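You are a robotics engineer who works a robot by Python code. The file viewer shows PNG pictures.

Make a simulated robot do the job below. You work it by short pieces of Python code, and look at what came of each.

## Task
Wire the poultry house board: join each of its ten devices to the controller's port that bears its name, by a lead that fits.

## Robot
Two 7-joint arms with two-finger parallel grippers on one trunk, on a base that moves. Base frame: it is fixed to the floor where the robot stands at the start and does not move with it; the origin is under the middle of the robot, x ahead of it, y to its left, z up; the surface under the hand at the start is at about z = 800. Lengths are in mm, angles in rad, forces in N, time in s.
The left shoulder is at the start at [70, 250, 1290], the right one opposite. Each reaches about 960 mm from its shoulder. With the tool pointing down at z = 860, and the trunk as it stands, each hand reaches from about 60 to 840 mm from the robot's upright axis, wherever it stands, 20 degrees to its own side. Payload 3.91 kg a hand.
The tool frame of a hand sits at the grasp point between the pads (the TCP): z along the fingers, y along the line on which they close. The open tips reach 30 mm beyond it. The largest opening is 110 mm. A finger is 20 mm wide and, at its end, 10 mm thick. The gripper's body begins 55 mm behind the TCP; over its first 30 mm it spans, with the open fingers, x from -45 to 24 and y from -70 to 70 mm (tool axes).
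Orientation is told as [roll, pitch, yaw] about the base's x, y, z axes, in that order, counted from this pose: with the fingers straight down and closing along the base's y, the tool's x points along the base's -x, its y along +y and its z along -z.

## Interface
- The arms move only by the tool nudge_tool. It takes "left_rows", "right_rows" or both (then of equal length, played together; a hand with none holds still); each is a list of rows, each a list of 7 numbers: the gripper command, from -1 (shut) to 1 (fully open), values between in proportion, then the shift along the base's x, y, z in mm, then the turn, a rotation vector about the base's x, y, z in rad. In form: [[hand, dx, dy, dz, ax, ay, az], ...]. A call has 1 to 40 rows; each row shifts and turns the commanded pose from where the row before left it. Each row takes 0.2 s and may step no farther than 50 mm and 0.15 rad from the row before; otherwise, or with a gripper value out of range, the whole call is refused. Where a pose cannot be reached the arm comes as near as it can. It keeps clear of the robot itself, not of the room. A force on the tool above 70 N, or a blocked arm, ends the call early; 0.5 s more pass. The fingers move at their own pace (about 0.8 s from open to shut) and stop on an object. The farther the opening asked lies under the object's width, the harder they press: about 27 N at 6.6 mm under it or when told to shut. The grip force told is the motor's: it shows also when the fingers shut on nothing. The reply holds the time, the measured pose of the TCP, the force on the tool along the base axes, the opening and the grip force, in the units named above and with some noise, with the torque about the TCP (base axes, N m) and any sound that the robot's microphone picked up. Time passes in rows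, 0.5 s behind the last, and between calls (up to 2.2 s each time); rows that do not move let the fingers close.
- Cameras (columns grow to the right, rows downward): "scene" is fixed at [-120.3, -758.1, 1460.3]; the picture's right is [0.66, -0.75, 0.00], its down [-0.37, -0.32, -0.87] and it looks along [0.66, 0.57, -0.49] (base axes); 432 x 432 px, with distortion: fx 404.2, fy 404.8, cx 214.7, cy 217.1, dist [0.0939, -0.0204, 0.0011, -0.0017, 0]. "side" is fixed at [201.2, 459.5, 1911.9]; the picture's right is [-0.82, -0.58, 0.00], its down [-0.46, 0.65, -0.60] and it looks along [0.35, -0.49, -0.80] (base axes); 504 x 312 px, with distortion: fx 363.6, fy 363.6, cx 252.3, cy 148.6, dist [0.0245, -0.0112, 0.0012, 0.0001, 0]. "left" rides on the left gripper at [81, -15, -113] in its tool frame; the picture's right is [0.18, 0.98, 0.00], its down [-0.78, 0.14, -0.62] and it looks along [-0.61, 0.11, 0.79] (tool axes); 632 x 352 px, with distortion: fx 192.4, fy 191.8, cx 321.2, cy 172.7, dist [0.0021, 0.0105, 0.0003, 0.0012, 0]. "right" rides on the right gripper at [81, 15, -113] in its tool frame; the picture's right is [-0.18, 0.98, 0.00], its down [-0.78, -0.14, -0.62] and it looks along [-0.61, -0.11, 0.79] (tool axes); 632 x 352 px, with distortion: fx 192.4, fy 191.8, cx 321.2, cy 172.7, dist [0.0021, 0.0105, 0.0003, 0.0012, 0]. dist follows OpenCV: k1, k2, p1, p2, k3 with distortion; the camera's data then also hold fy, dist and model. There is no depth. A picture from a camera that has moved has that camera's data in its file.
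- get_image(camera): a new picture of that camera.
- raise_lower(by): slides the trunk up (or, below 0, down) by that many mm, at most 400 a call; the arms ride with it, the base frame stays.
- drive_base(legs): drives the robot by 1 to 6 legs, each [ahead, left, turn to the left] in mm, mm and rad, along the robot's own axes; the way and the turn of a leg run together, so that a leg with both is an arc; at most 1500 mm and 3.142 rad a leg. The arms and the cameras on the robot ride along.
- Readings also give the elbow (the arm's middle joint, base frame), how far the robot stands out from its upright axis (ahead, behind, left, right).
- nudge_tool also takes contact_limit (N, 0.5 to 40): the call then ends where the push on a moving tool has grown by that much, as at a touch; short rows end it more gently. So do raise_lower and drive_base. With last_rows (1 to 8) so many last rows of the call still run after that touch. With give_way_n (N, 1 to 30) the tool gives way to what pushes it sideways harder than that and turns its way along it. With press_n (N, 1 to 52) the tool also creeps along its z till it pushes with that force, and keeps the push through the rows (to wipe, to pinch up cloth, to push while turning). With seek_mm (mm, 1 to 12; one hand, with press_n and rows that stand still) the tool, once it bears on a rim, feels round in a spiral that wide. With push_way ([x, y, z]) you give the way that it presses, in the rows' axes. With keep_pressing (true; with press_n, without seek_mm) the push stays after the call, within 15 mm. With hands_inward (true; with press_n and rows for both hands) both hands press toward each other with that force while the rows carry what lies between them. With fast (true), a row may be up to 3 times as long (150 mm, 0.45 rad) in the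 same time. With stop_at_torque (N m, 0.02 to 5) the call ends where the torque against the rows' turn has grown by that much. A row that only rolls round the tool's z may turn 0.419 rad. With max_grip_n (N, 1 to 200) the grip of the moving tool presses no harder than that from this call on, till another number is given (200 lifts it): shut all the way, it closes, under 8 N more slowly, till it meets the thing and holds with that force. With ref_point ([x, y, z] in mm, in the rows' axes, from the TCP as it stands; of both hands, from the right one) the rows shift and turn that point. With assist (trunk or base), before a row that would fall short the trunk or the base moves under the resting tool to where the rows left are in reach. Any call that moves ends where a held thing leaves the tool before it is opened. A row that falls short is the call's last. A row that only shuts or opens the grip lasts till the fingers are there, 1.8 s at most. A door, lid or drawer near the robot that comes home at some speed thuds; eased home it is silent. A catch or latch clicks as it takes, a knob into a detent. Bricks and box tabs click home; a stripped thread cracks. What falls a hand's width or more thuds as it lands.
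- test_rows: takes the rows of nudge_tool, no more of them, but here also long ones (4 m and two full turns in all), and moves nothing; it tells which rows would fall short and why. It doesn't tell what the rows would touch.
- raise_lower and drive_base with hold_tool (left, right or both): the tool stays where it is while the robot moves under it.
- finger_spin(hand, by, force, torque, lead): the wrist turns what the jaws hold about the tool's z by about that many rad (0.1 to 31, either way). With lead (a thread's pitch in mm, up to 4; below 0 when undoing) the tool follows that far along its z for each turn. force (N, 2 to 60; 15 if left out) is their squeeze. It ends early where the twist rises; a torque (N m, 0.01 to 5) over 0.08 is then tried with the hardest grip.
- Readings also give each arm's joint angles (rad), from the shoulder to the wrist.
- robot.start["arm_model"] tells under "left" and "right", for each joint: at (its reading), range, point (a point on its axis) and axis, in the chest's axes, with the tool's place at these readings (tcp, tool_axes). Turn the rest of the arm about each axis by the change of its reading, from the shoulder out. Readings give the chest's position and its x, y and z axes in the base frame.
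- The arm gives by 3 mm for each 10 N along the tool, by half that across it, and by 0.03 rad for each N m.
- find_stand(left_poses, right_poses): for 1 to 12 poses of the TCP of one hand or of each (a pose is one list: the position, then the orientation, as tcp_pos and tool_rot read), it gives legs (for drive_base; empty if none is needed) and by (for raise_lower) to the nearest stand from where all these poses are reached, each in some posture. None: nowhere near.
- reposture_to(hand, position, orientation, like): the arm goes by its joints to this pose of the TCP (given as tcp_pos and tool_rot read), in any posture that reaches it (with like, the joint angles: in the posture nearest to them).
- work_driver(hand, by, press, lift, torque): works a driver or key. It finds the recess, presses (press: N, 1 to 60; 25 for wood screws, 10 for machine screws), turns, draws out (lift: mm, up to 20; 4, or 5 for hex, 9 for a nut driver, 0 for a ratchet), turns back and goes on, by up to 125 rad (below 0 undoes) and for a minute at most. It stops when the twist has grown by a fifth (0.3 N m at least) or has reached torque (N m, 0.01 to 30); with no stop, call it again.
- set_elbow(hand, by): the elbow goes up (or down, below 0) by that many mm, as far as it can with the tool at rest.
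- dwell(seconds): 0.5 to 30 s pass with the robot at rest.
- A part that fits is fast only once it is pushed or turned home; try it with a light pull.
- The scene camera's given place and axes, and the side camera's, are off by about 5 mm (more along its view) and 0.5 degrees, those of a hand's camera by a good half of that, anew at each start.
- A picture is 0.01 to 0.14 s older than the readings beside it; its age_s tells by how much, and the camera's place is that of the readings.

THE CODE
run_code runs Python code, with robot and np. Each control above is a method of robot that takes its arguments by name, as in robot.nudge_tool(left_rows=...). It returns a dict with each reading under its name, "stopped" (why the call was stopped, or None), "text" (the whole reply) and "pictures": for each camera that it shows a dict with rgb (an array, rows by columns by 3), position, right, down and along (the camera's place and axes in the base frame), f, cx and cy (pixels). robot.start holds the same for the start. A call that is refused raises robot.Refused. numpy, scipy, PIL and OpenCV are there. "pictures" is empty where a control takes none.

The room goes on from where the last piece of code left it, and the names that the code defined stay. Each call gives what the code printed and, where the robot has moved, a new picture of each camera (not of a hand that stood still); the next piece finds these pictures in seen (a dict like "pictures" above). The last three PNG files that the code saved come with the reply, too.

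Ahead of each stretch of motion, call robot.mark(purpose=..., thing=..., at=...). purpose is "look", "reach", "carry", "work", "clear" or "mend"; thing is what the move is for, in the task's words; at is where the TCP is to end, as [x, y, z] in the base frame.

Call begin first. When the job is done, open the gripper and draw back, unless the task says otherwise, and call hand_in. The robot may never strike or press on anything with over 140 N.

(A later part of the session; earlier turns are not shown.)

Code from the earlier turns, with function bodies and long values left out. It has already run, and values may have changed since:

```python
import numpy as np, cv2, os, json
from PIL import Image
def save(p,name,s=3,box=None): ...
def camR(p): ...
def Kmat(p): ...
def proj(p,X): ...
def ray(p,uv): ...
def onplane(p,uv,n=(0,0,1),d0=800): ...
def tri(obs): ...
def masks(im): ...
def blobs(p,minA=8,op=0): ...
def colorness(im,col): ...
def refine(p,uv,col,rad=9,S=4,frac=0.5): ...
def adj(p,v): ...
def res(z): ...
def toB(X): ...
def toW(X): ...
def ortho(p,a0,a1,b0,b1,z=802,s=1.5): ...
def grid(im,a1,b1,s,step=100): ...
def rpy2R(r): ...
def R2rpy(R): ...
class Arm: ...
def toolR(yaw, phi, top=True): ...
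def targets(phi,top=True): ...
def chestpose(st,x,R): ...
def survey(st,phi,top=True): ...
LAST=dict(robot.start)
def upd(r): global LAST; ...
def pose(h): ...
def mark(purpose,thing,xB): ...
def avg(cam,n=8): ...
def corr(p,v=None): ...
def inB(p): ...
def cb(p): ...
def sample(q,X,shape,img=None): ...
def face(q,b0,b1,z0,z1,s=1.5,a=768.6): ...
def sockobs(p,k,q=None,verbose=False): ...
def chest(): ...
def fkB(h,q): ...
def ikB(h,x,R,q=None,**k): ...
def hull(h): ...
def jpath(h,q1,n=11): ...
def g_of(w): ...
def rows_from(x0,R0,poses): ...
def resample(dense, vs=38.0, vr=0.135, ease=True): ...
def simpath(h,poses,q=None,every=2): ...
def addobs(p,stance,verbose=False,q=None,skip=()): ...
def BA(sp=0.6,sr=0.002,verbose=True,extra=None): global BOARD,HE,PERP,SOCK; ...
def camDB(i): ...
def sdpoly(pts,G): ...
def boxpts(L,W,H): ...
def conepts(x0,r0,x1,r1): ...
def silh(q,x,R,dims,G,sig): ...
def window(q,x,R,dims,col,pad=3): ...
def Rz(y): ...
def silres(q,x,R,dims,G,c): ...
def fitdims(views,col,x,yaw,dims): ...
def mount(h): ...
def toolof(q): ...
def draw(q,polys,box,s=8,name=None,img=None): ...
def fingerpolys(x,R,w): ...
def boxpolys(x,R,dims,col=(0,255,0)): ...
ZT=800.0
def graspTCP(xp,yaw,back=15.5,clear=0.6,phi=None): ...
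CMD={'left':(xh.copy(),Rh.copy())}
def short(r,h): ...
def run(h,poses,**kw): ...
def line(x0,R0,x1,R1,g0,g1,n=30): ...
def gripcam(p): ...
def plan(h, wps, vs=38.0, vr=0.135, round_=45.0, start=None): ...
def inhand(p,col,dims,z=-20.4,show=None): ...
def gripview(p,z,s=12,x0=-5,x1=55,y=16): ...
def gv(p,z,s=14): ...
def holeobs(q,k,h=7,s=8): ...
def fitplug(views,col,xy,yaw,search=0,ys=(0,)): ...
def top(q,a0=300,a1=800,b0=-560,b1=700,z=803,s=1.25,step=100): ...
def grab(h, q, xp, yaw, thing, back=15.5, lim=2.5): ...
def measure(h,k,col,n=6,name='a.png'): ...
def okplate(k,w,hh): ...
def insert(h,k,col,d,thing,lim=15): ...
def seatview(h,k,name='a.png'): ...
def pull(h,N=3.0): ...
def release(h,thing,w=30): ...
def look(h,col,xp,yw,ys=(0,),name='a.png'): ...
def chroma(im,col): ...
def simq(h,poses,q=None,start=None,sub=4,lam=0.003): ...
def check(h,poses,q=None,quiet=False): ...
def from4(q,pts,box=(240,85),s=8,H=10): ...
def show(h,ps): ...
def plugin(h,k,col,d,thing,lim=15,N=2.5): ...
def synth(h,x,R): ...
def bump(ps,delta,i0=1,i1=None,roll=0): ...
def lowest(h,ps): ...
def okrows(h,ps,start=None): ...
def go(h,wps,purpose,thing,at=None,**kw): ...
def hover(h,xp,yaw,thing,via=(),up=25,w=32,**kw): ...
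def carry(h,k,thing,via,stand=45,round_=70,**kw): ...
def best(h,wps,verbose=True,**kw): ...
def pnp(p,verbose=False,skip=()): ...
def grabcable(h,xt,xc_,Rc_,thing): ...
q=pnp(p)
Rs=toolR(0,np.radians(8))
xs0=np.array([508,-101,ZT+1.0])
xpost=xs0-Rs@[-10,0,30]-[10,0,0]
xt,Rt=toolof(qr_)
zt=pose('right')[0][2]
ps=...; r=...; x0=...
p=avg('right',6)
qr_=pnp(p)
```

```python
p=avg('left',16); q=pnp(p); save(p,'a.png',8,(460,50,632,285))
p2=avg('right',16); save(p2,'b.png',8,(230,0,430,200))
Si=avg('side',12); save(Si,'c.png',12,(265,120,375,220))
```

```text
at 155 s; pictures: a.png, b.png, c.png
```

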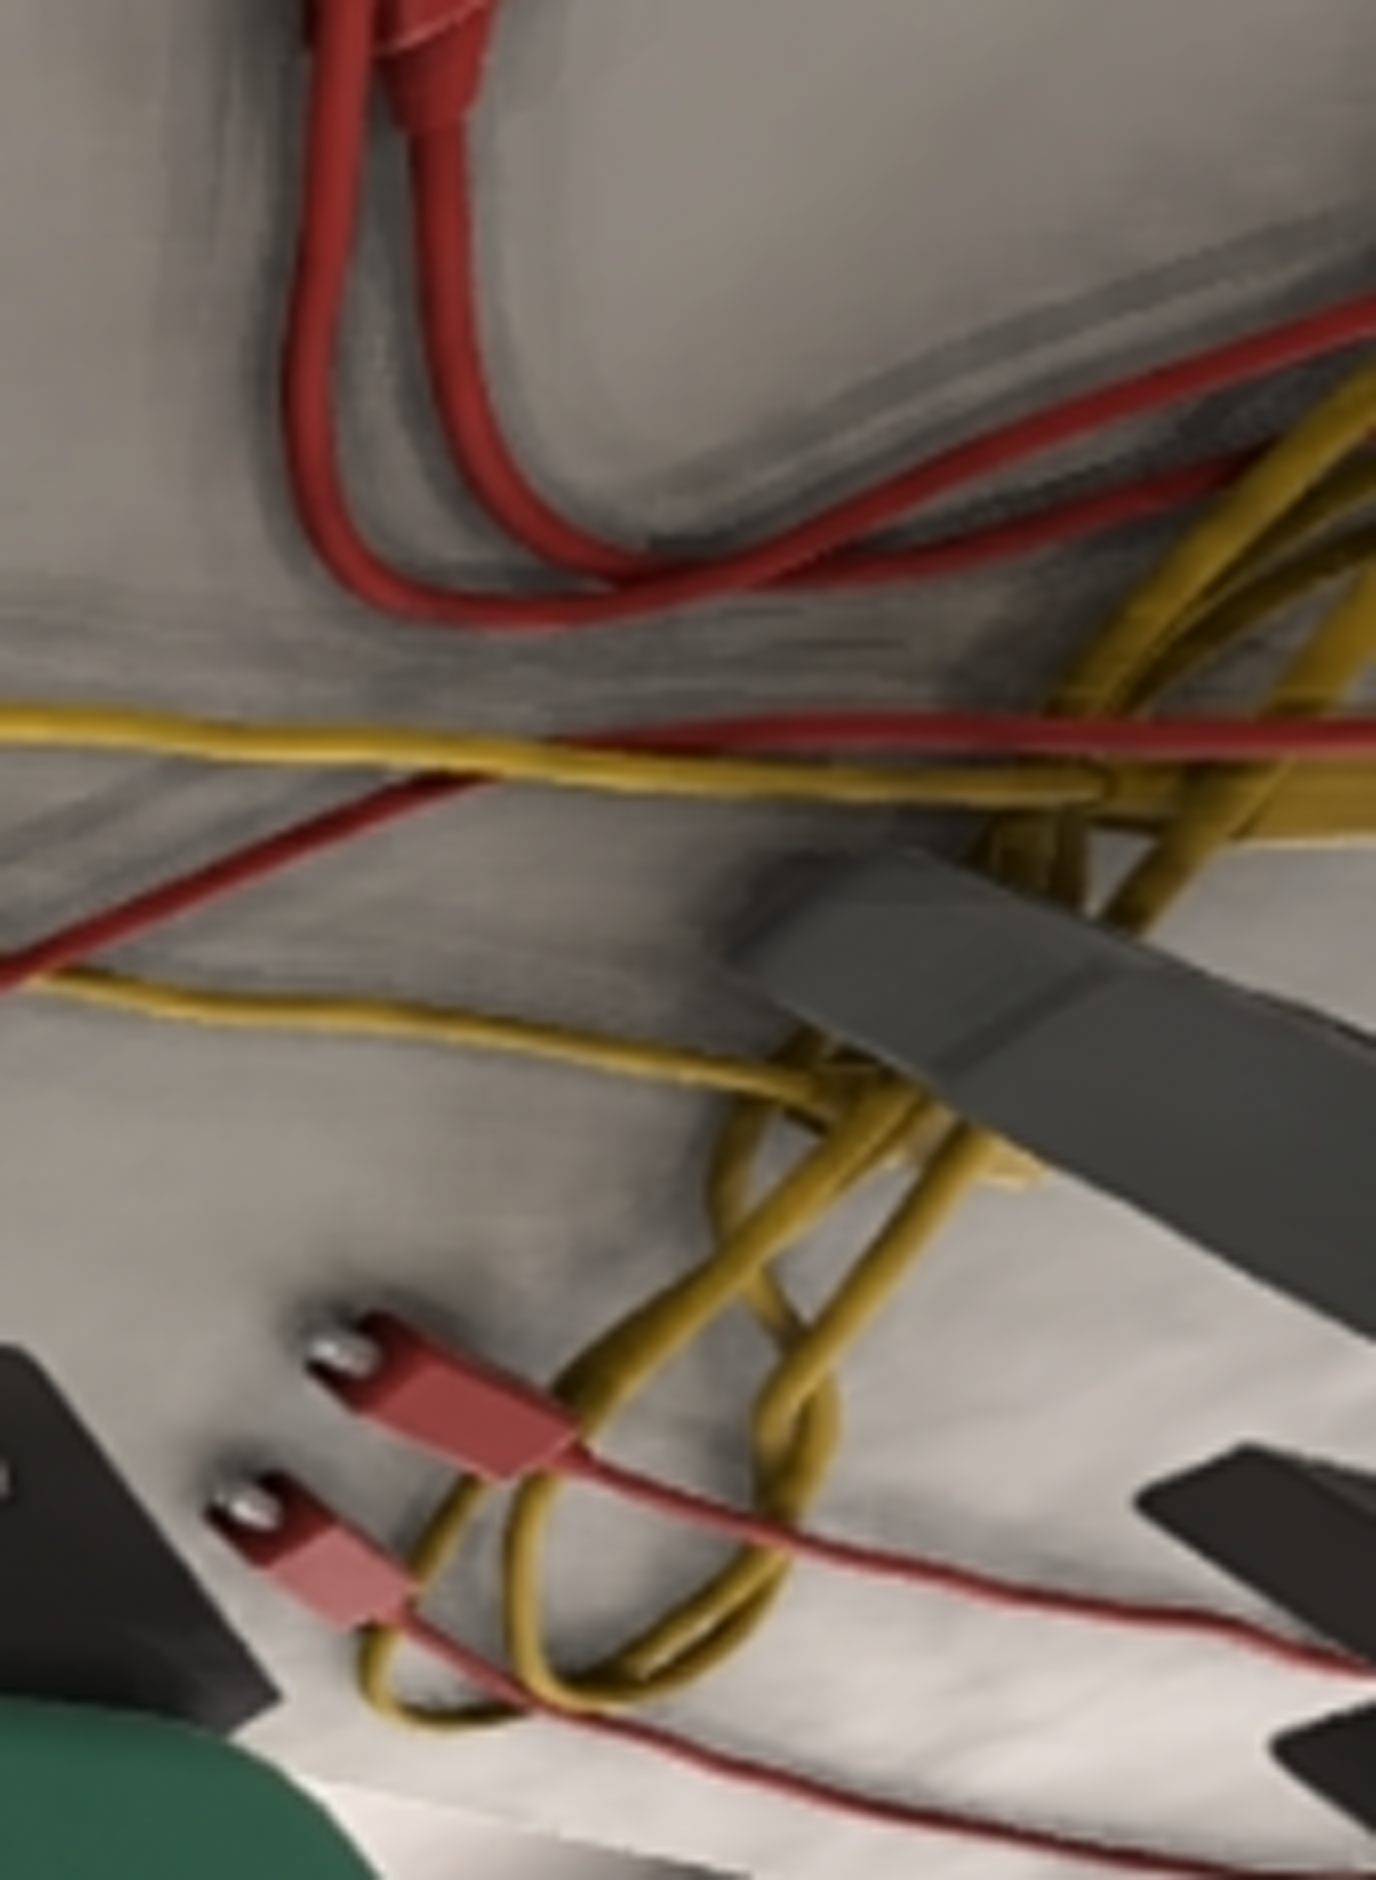

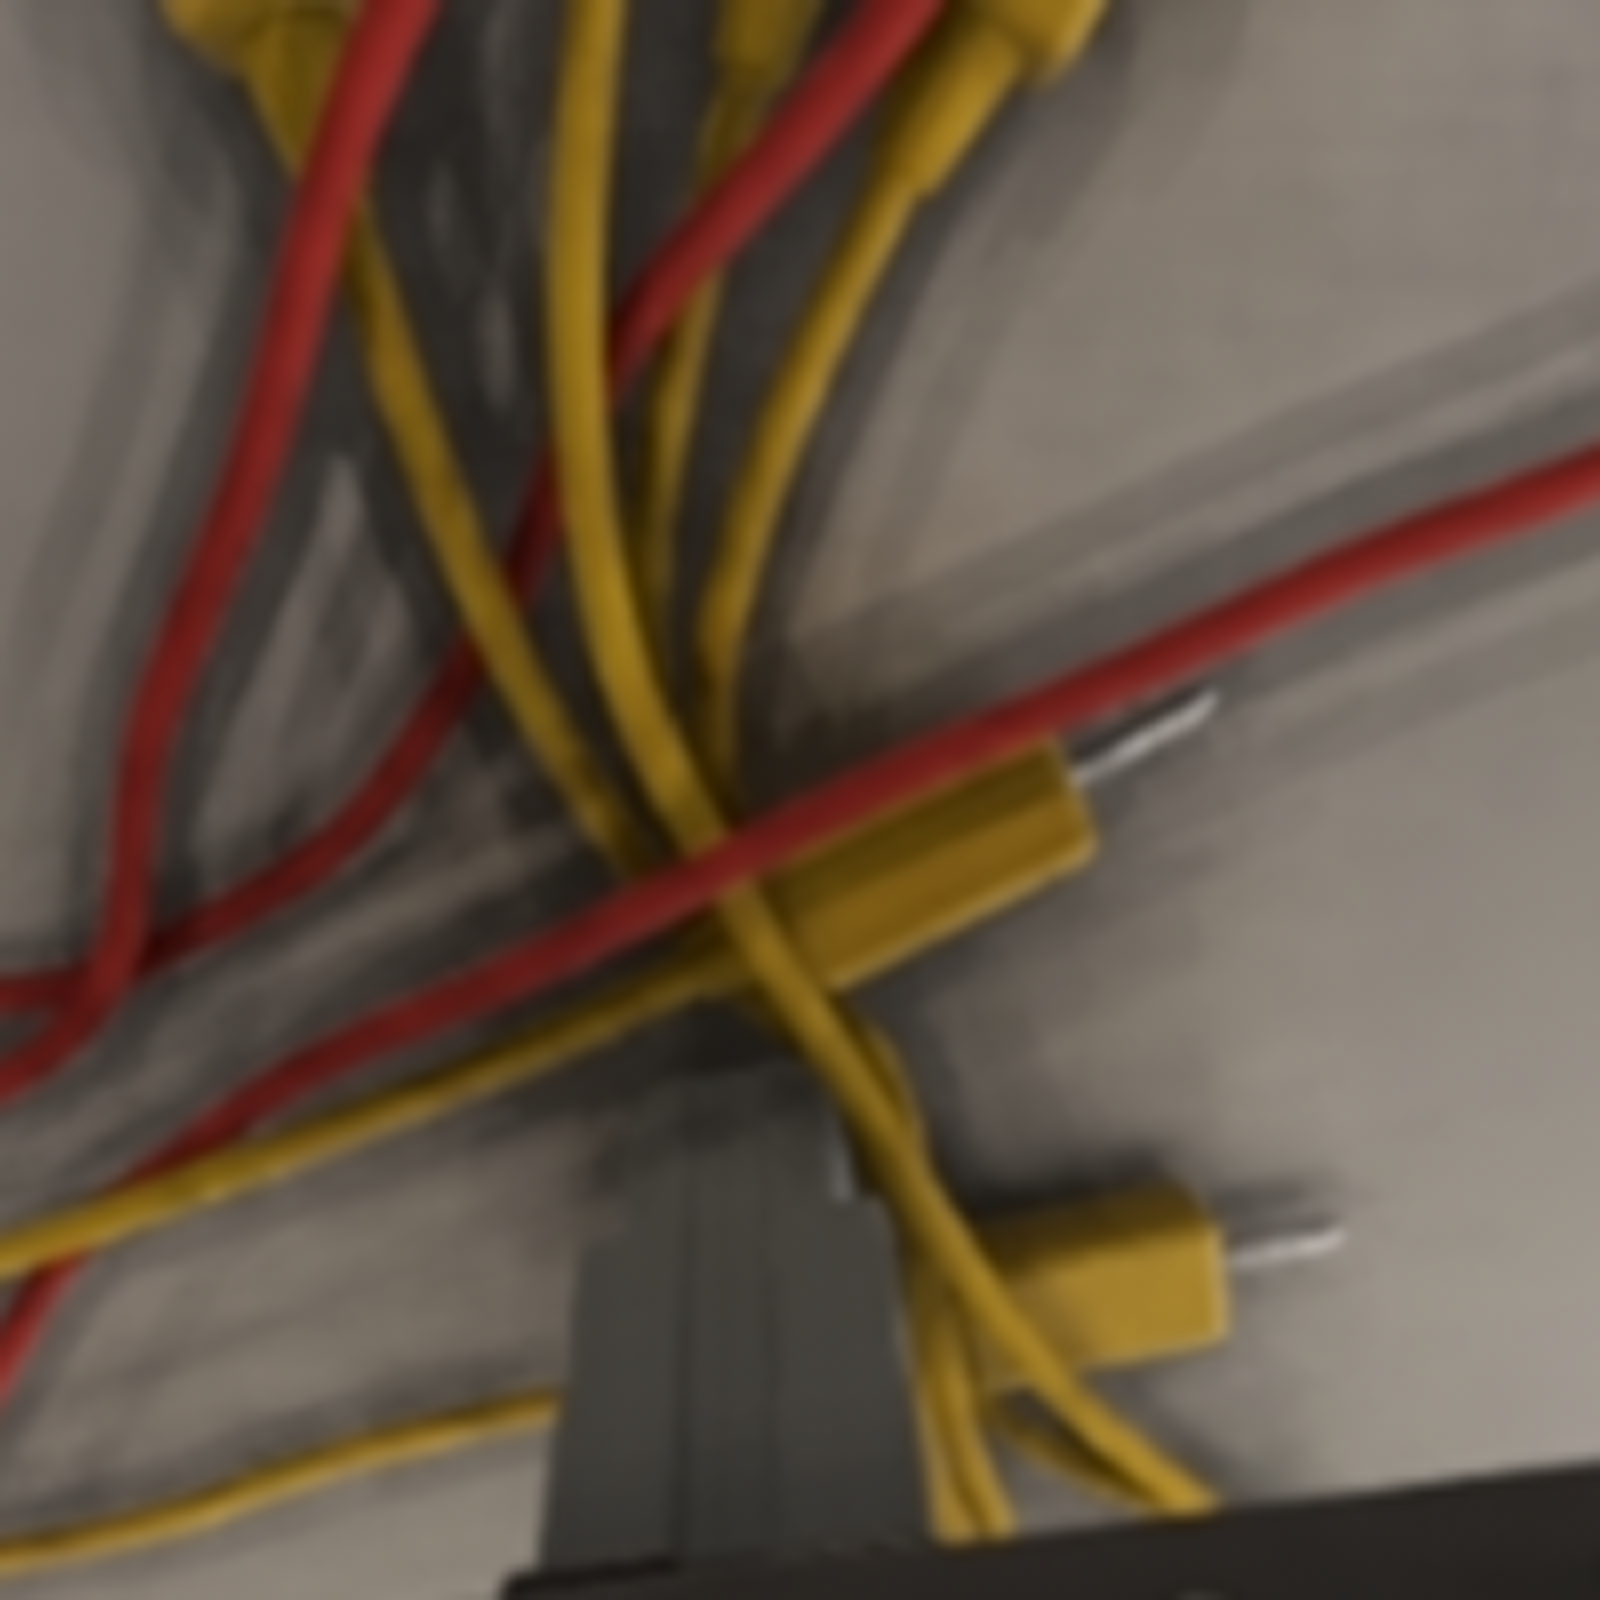

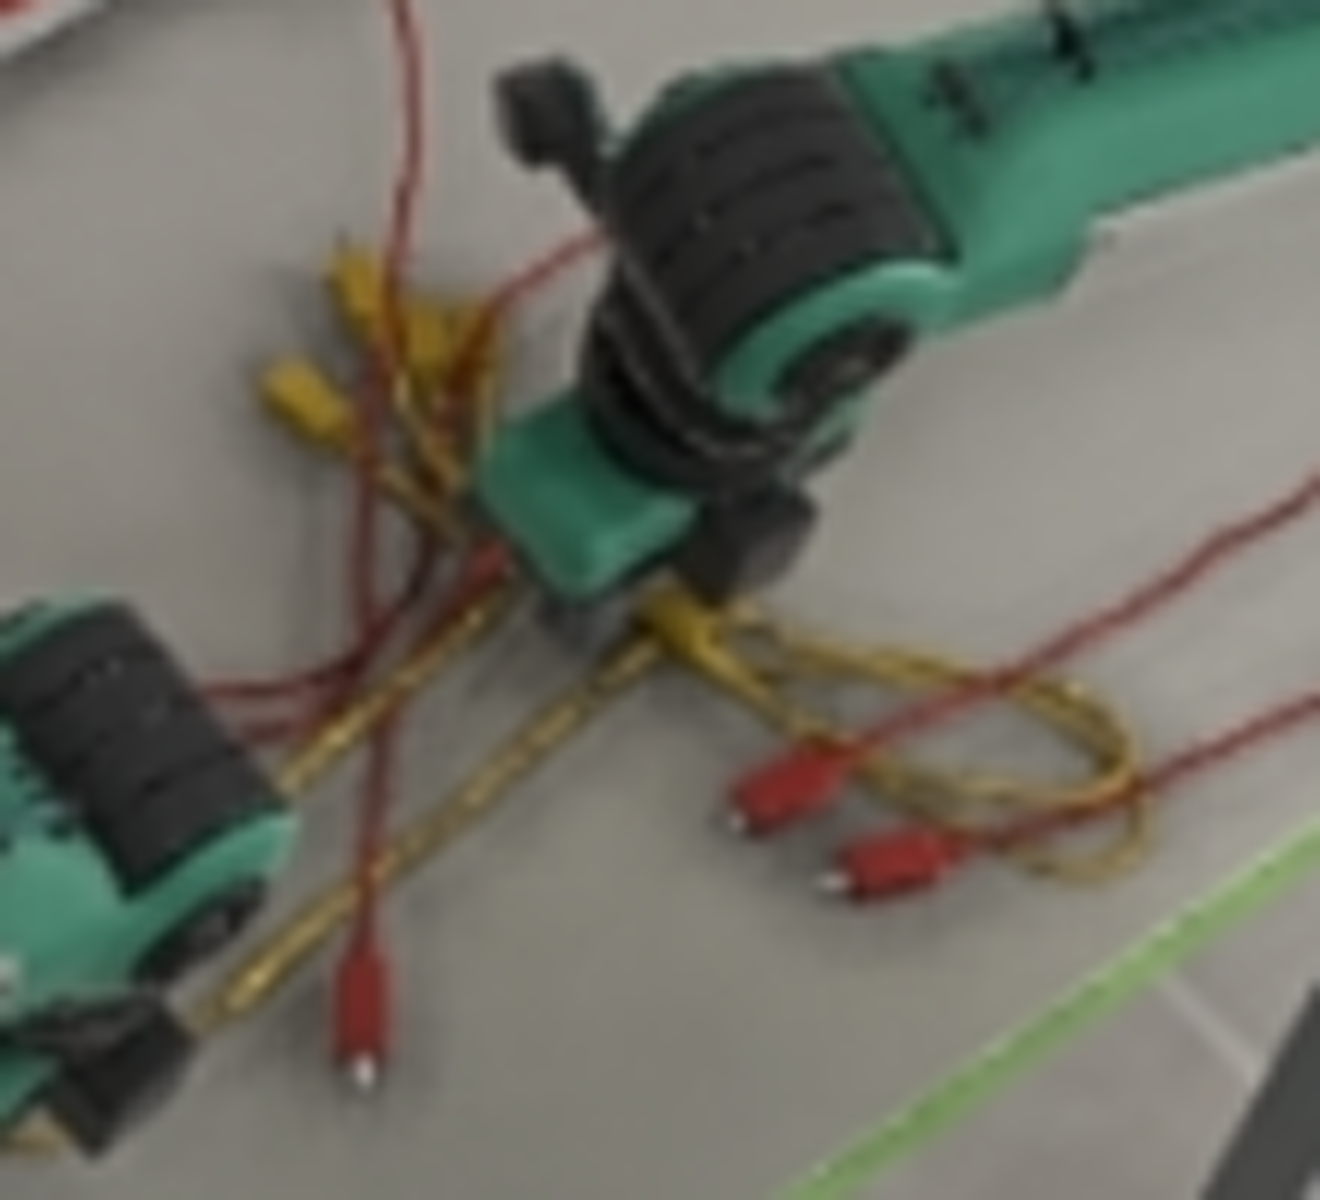

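```python
h='left'; x0,R0=CMD[h]; piv=np.array([503,-105,806.]); tip=x0+R0@[0,0,27]; v=tip-piv; Lc=np.linalg.norm(v); hdir=np.r_[v[:2]/np.linalg.norm(v[:2]),0]; el0=np.arcsin(v[2]/Lc); print(Lc,np.degrees(el0))
def at(el,L): return piv+L*(hdir*np.cos(el)+np.array([0,0,np.sin(el)]))+(x0-tip)
ps=[(at(el0+(np.radians(24)-el0)*t,Lc-1.5),R0,-1) for t in(.2,.45,.7,.9,1)]
mark('work','draw the yellow lead out of the pile',at(np.radians(24),Lc+60)); r=run(h,ps); print('right F',toB(LAST['right_force']))
ps=[(at(np.radians(24),Lc+k),R0,-1) for k in np.arange(3,64,4)]
r=run(h,ps,contact_limit=11); print('right F',toB(LAST['right_force']))
if r['stopped']: CMD[h]=(pose(h)[0],R0)
p=avg('left',8); save(p,'a.png',6,(400,30,632,300)); p2=avg('right',8); save(p2,'b.png',5,(130,0,450,230))
```

```text
269.064729902301 5.9754344462149
t 157.2 stop None | tcp [462.4 133.9 939.6] F [ 0.5 -0.8 -0.5] w 3.0 gf 26.8 q [ 1.79  0.76 -2.06  2.24  1.3  -1.22 -1.47] elb [ 373.  471. 1260.]
right F [0.299 0.641 0.7  ]
t 160.8 stop None | tcp [453.1 194.3 967.7] F [ 0.4 -0.7 -0.6] w 3.0 gf 27.3 q [ 1.88  0.95 -2.09  2.31  1.34 -1.24 -1.62] elb [ 313.  526. 1275.]
right F [-0.171  0.47  -0.1  ]
at 161 s; pictures: scene, left, side, a.png, b.png
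```

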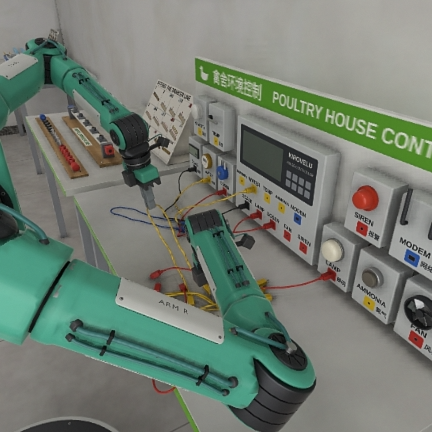

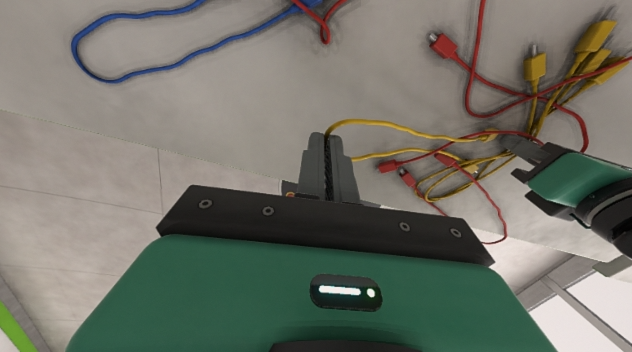

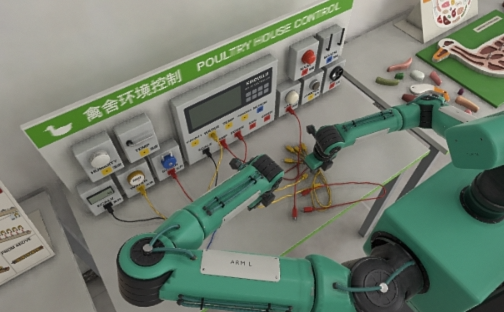

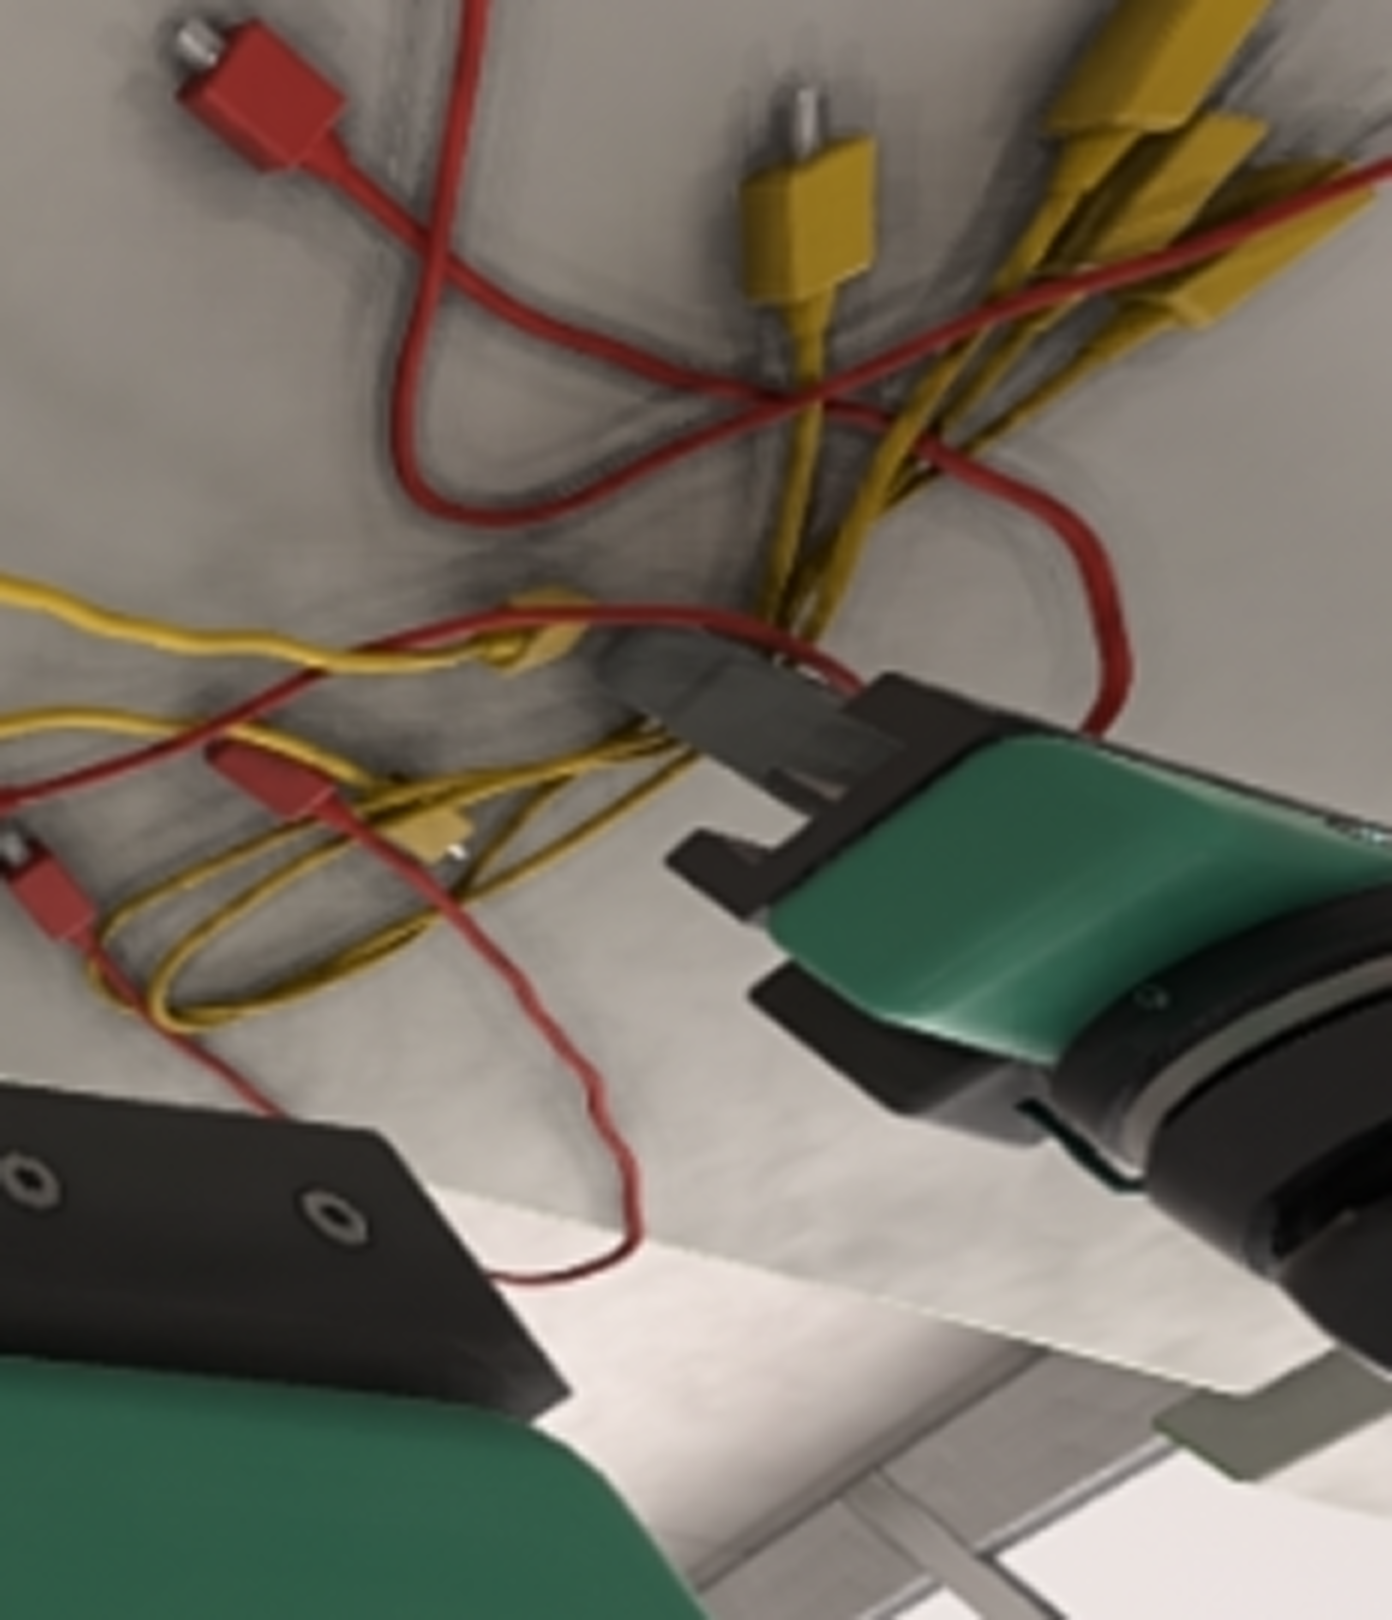

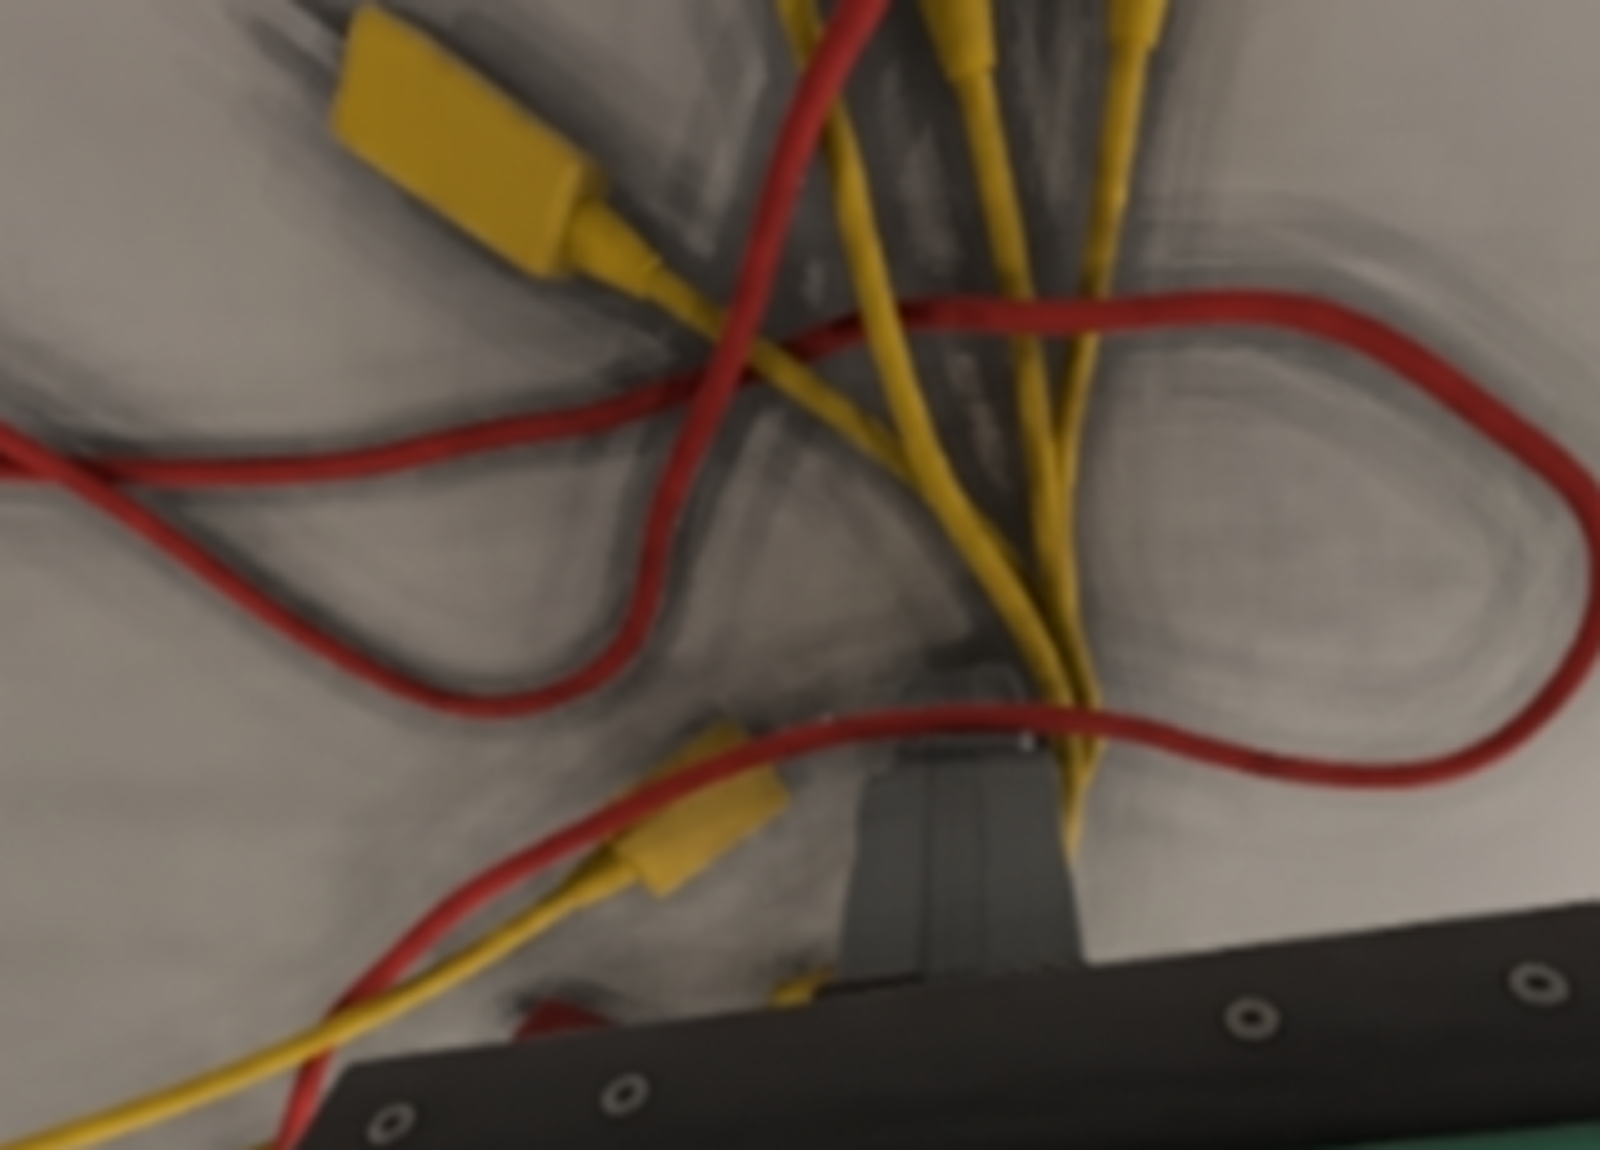

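```python
P={c:avg(c,6) for c in ['scene','side','left','right']}
save(P['side'],'a.png',3)
save(P['left'],'b.png',2)
save(P['right'],'c.png',2)
print(pose('left'),pose('right'))
```

```text
(array([453.058, 194.295, 967.7  ]), array([[ 0.977,  0.136,  0.167],
       [ 0.135, -0.991,  0.023],
       [ 0.168, -0.   , -0.986]])) (array([500.778, -97.826, 832.8  ]), array([[ 0.99 ,  0.004,  0.14 ],
       [ 0.004, -1.   ,  0.004],
       [ 0.14 , -0.003, -0.99 ]]))
at 161 s; pictures: a.png, b.png, c.png
```

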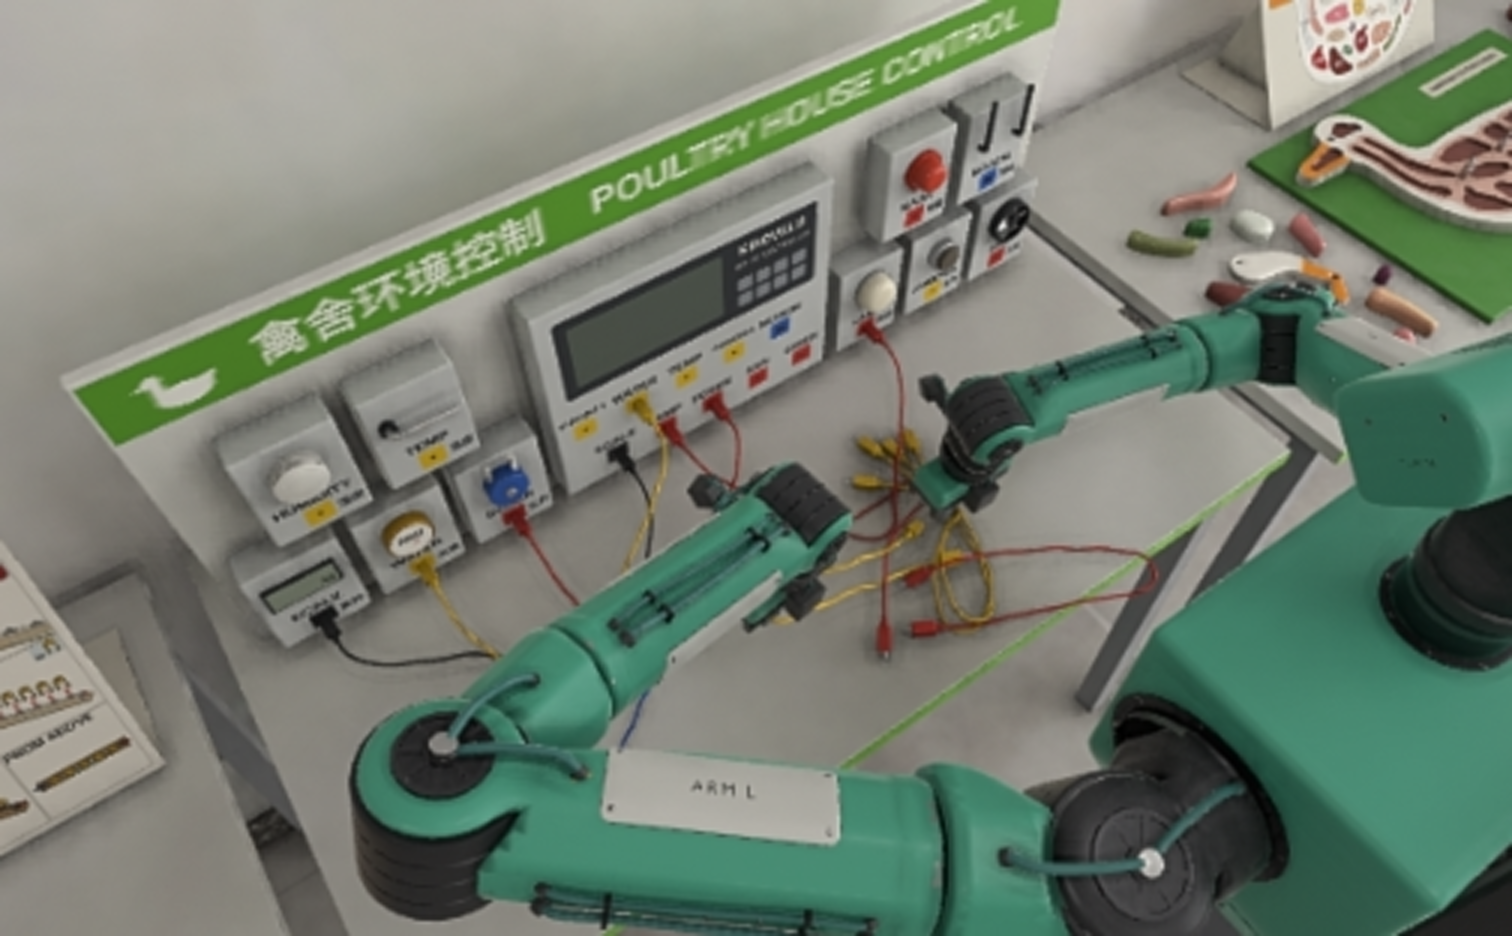

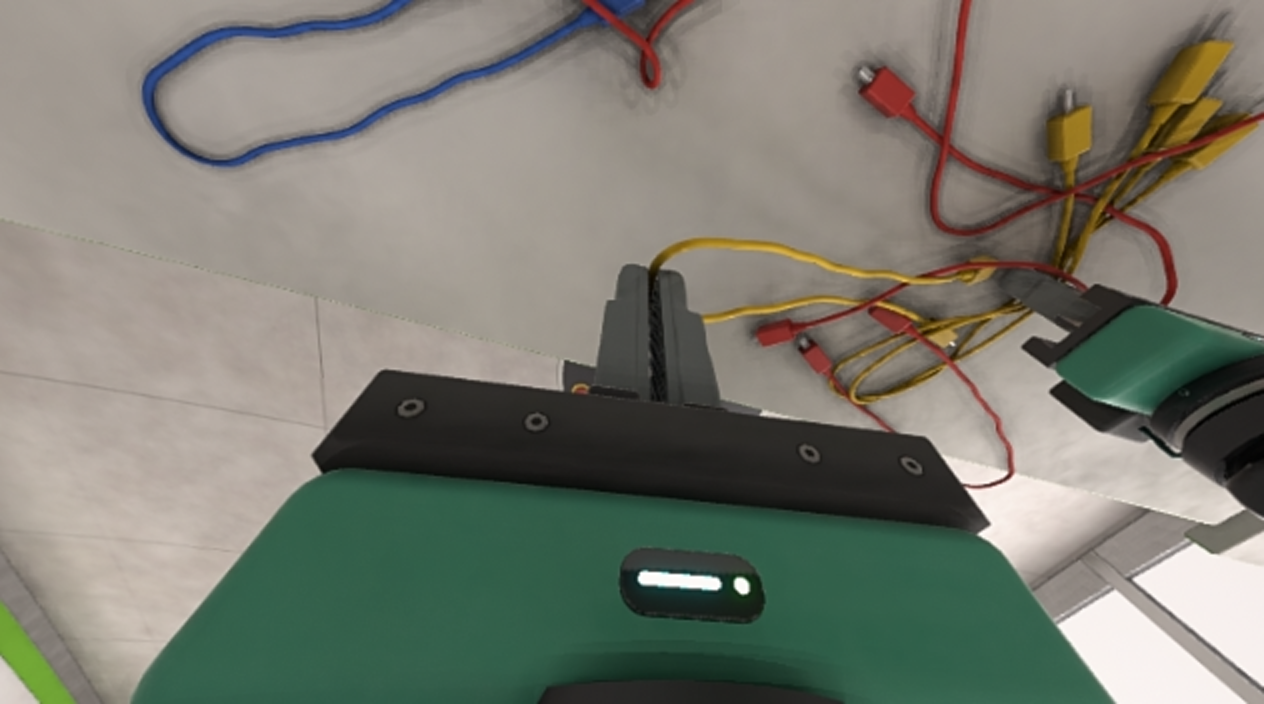

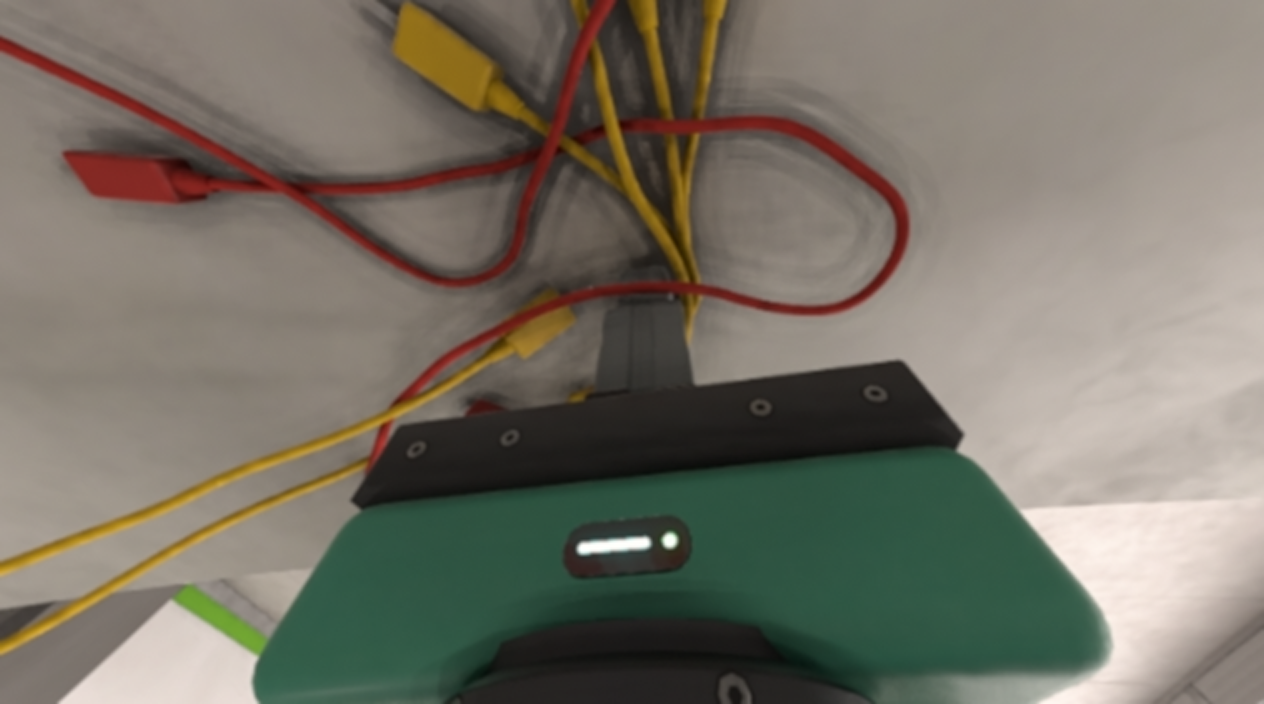

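```python
save(P['side'],'a.png',9,(255,125,400,235))
save(P['left'],'b.png',8,(360,100,540,250))
save(P['scene'],'c.png',3)
```

```text
at 161 s; pictures: a.png, b.png, c.png
```

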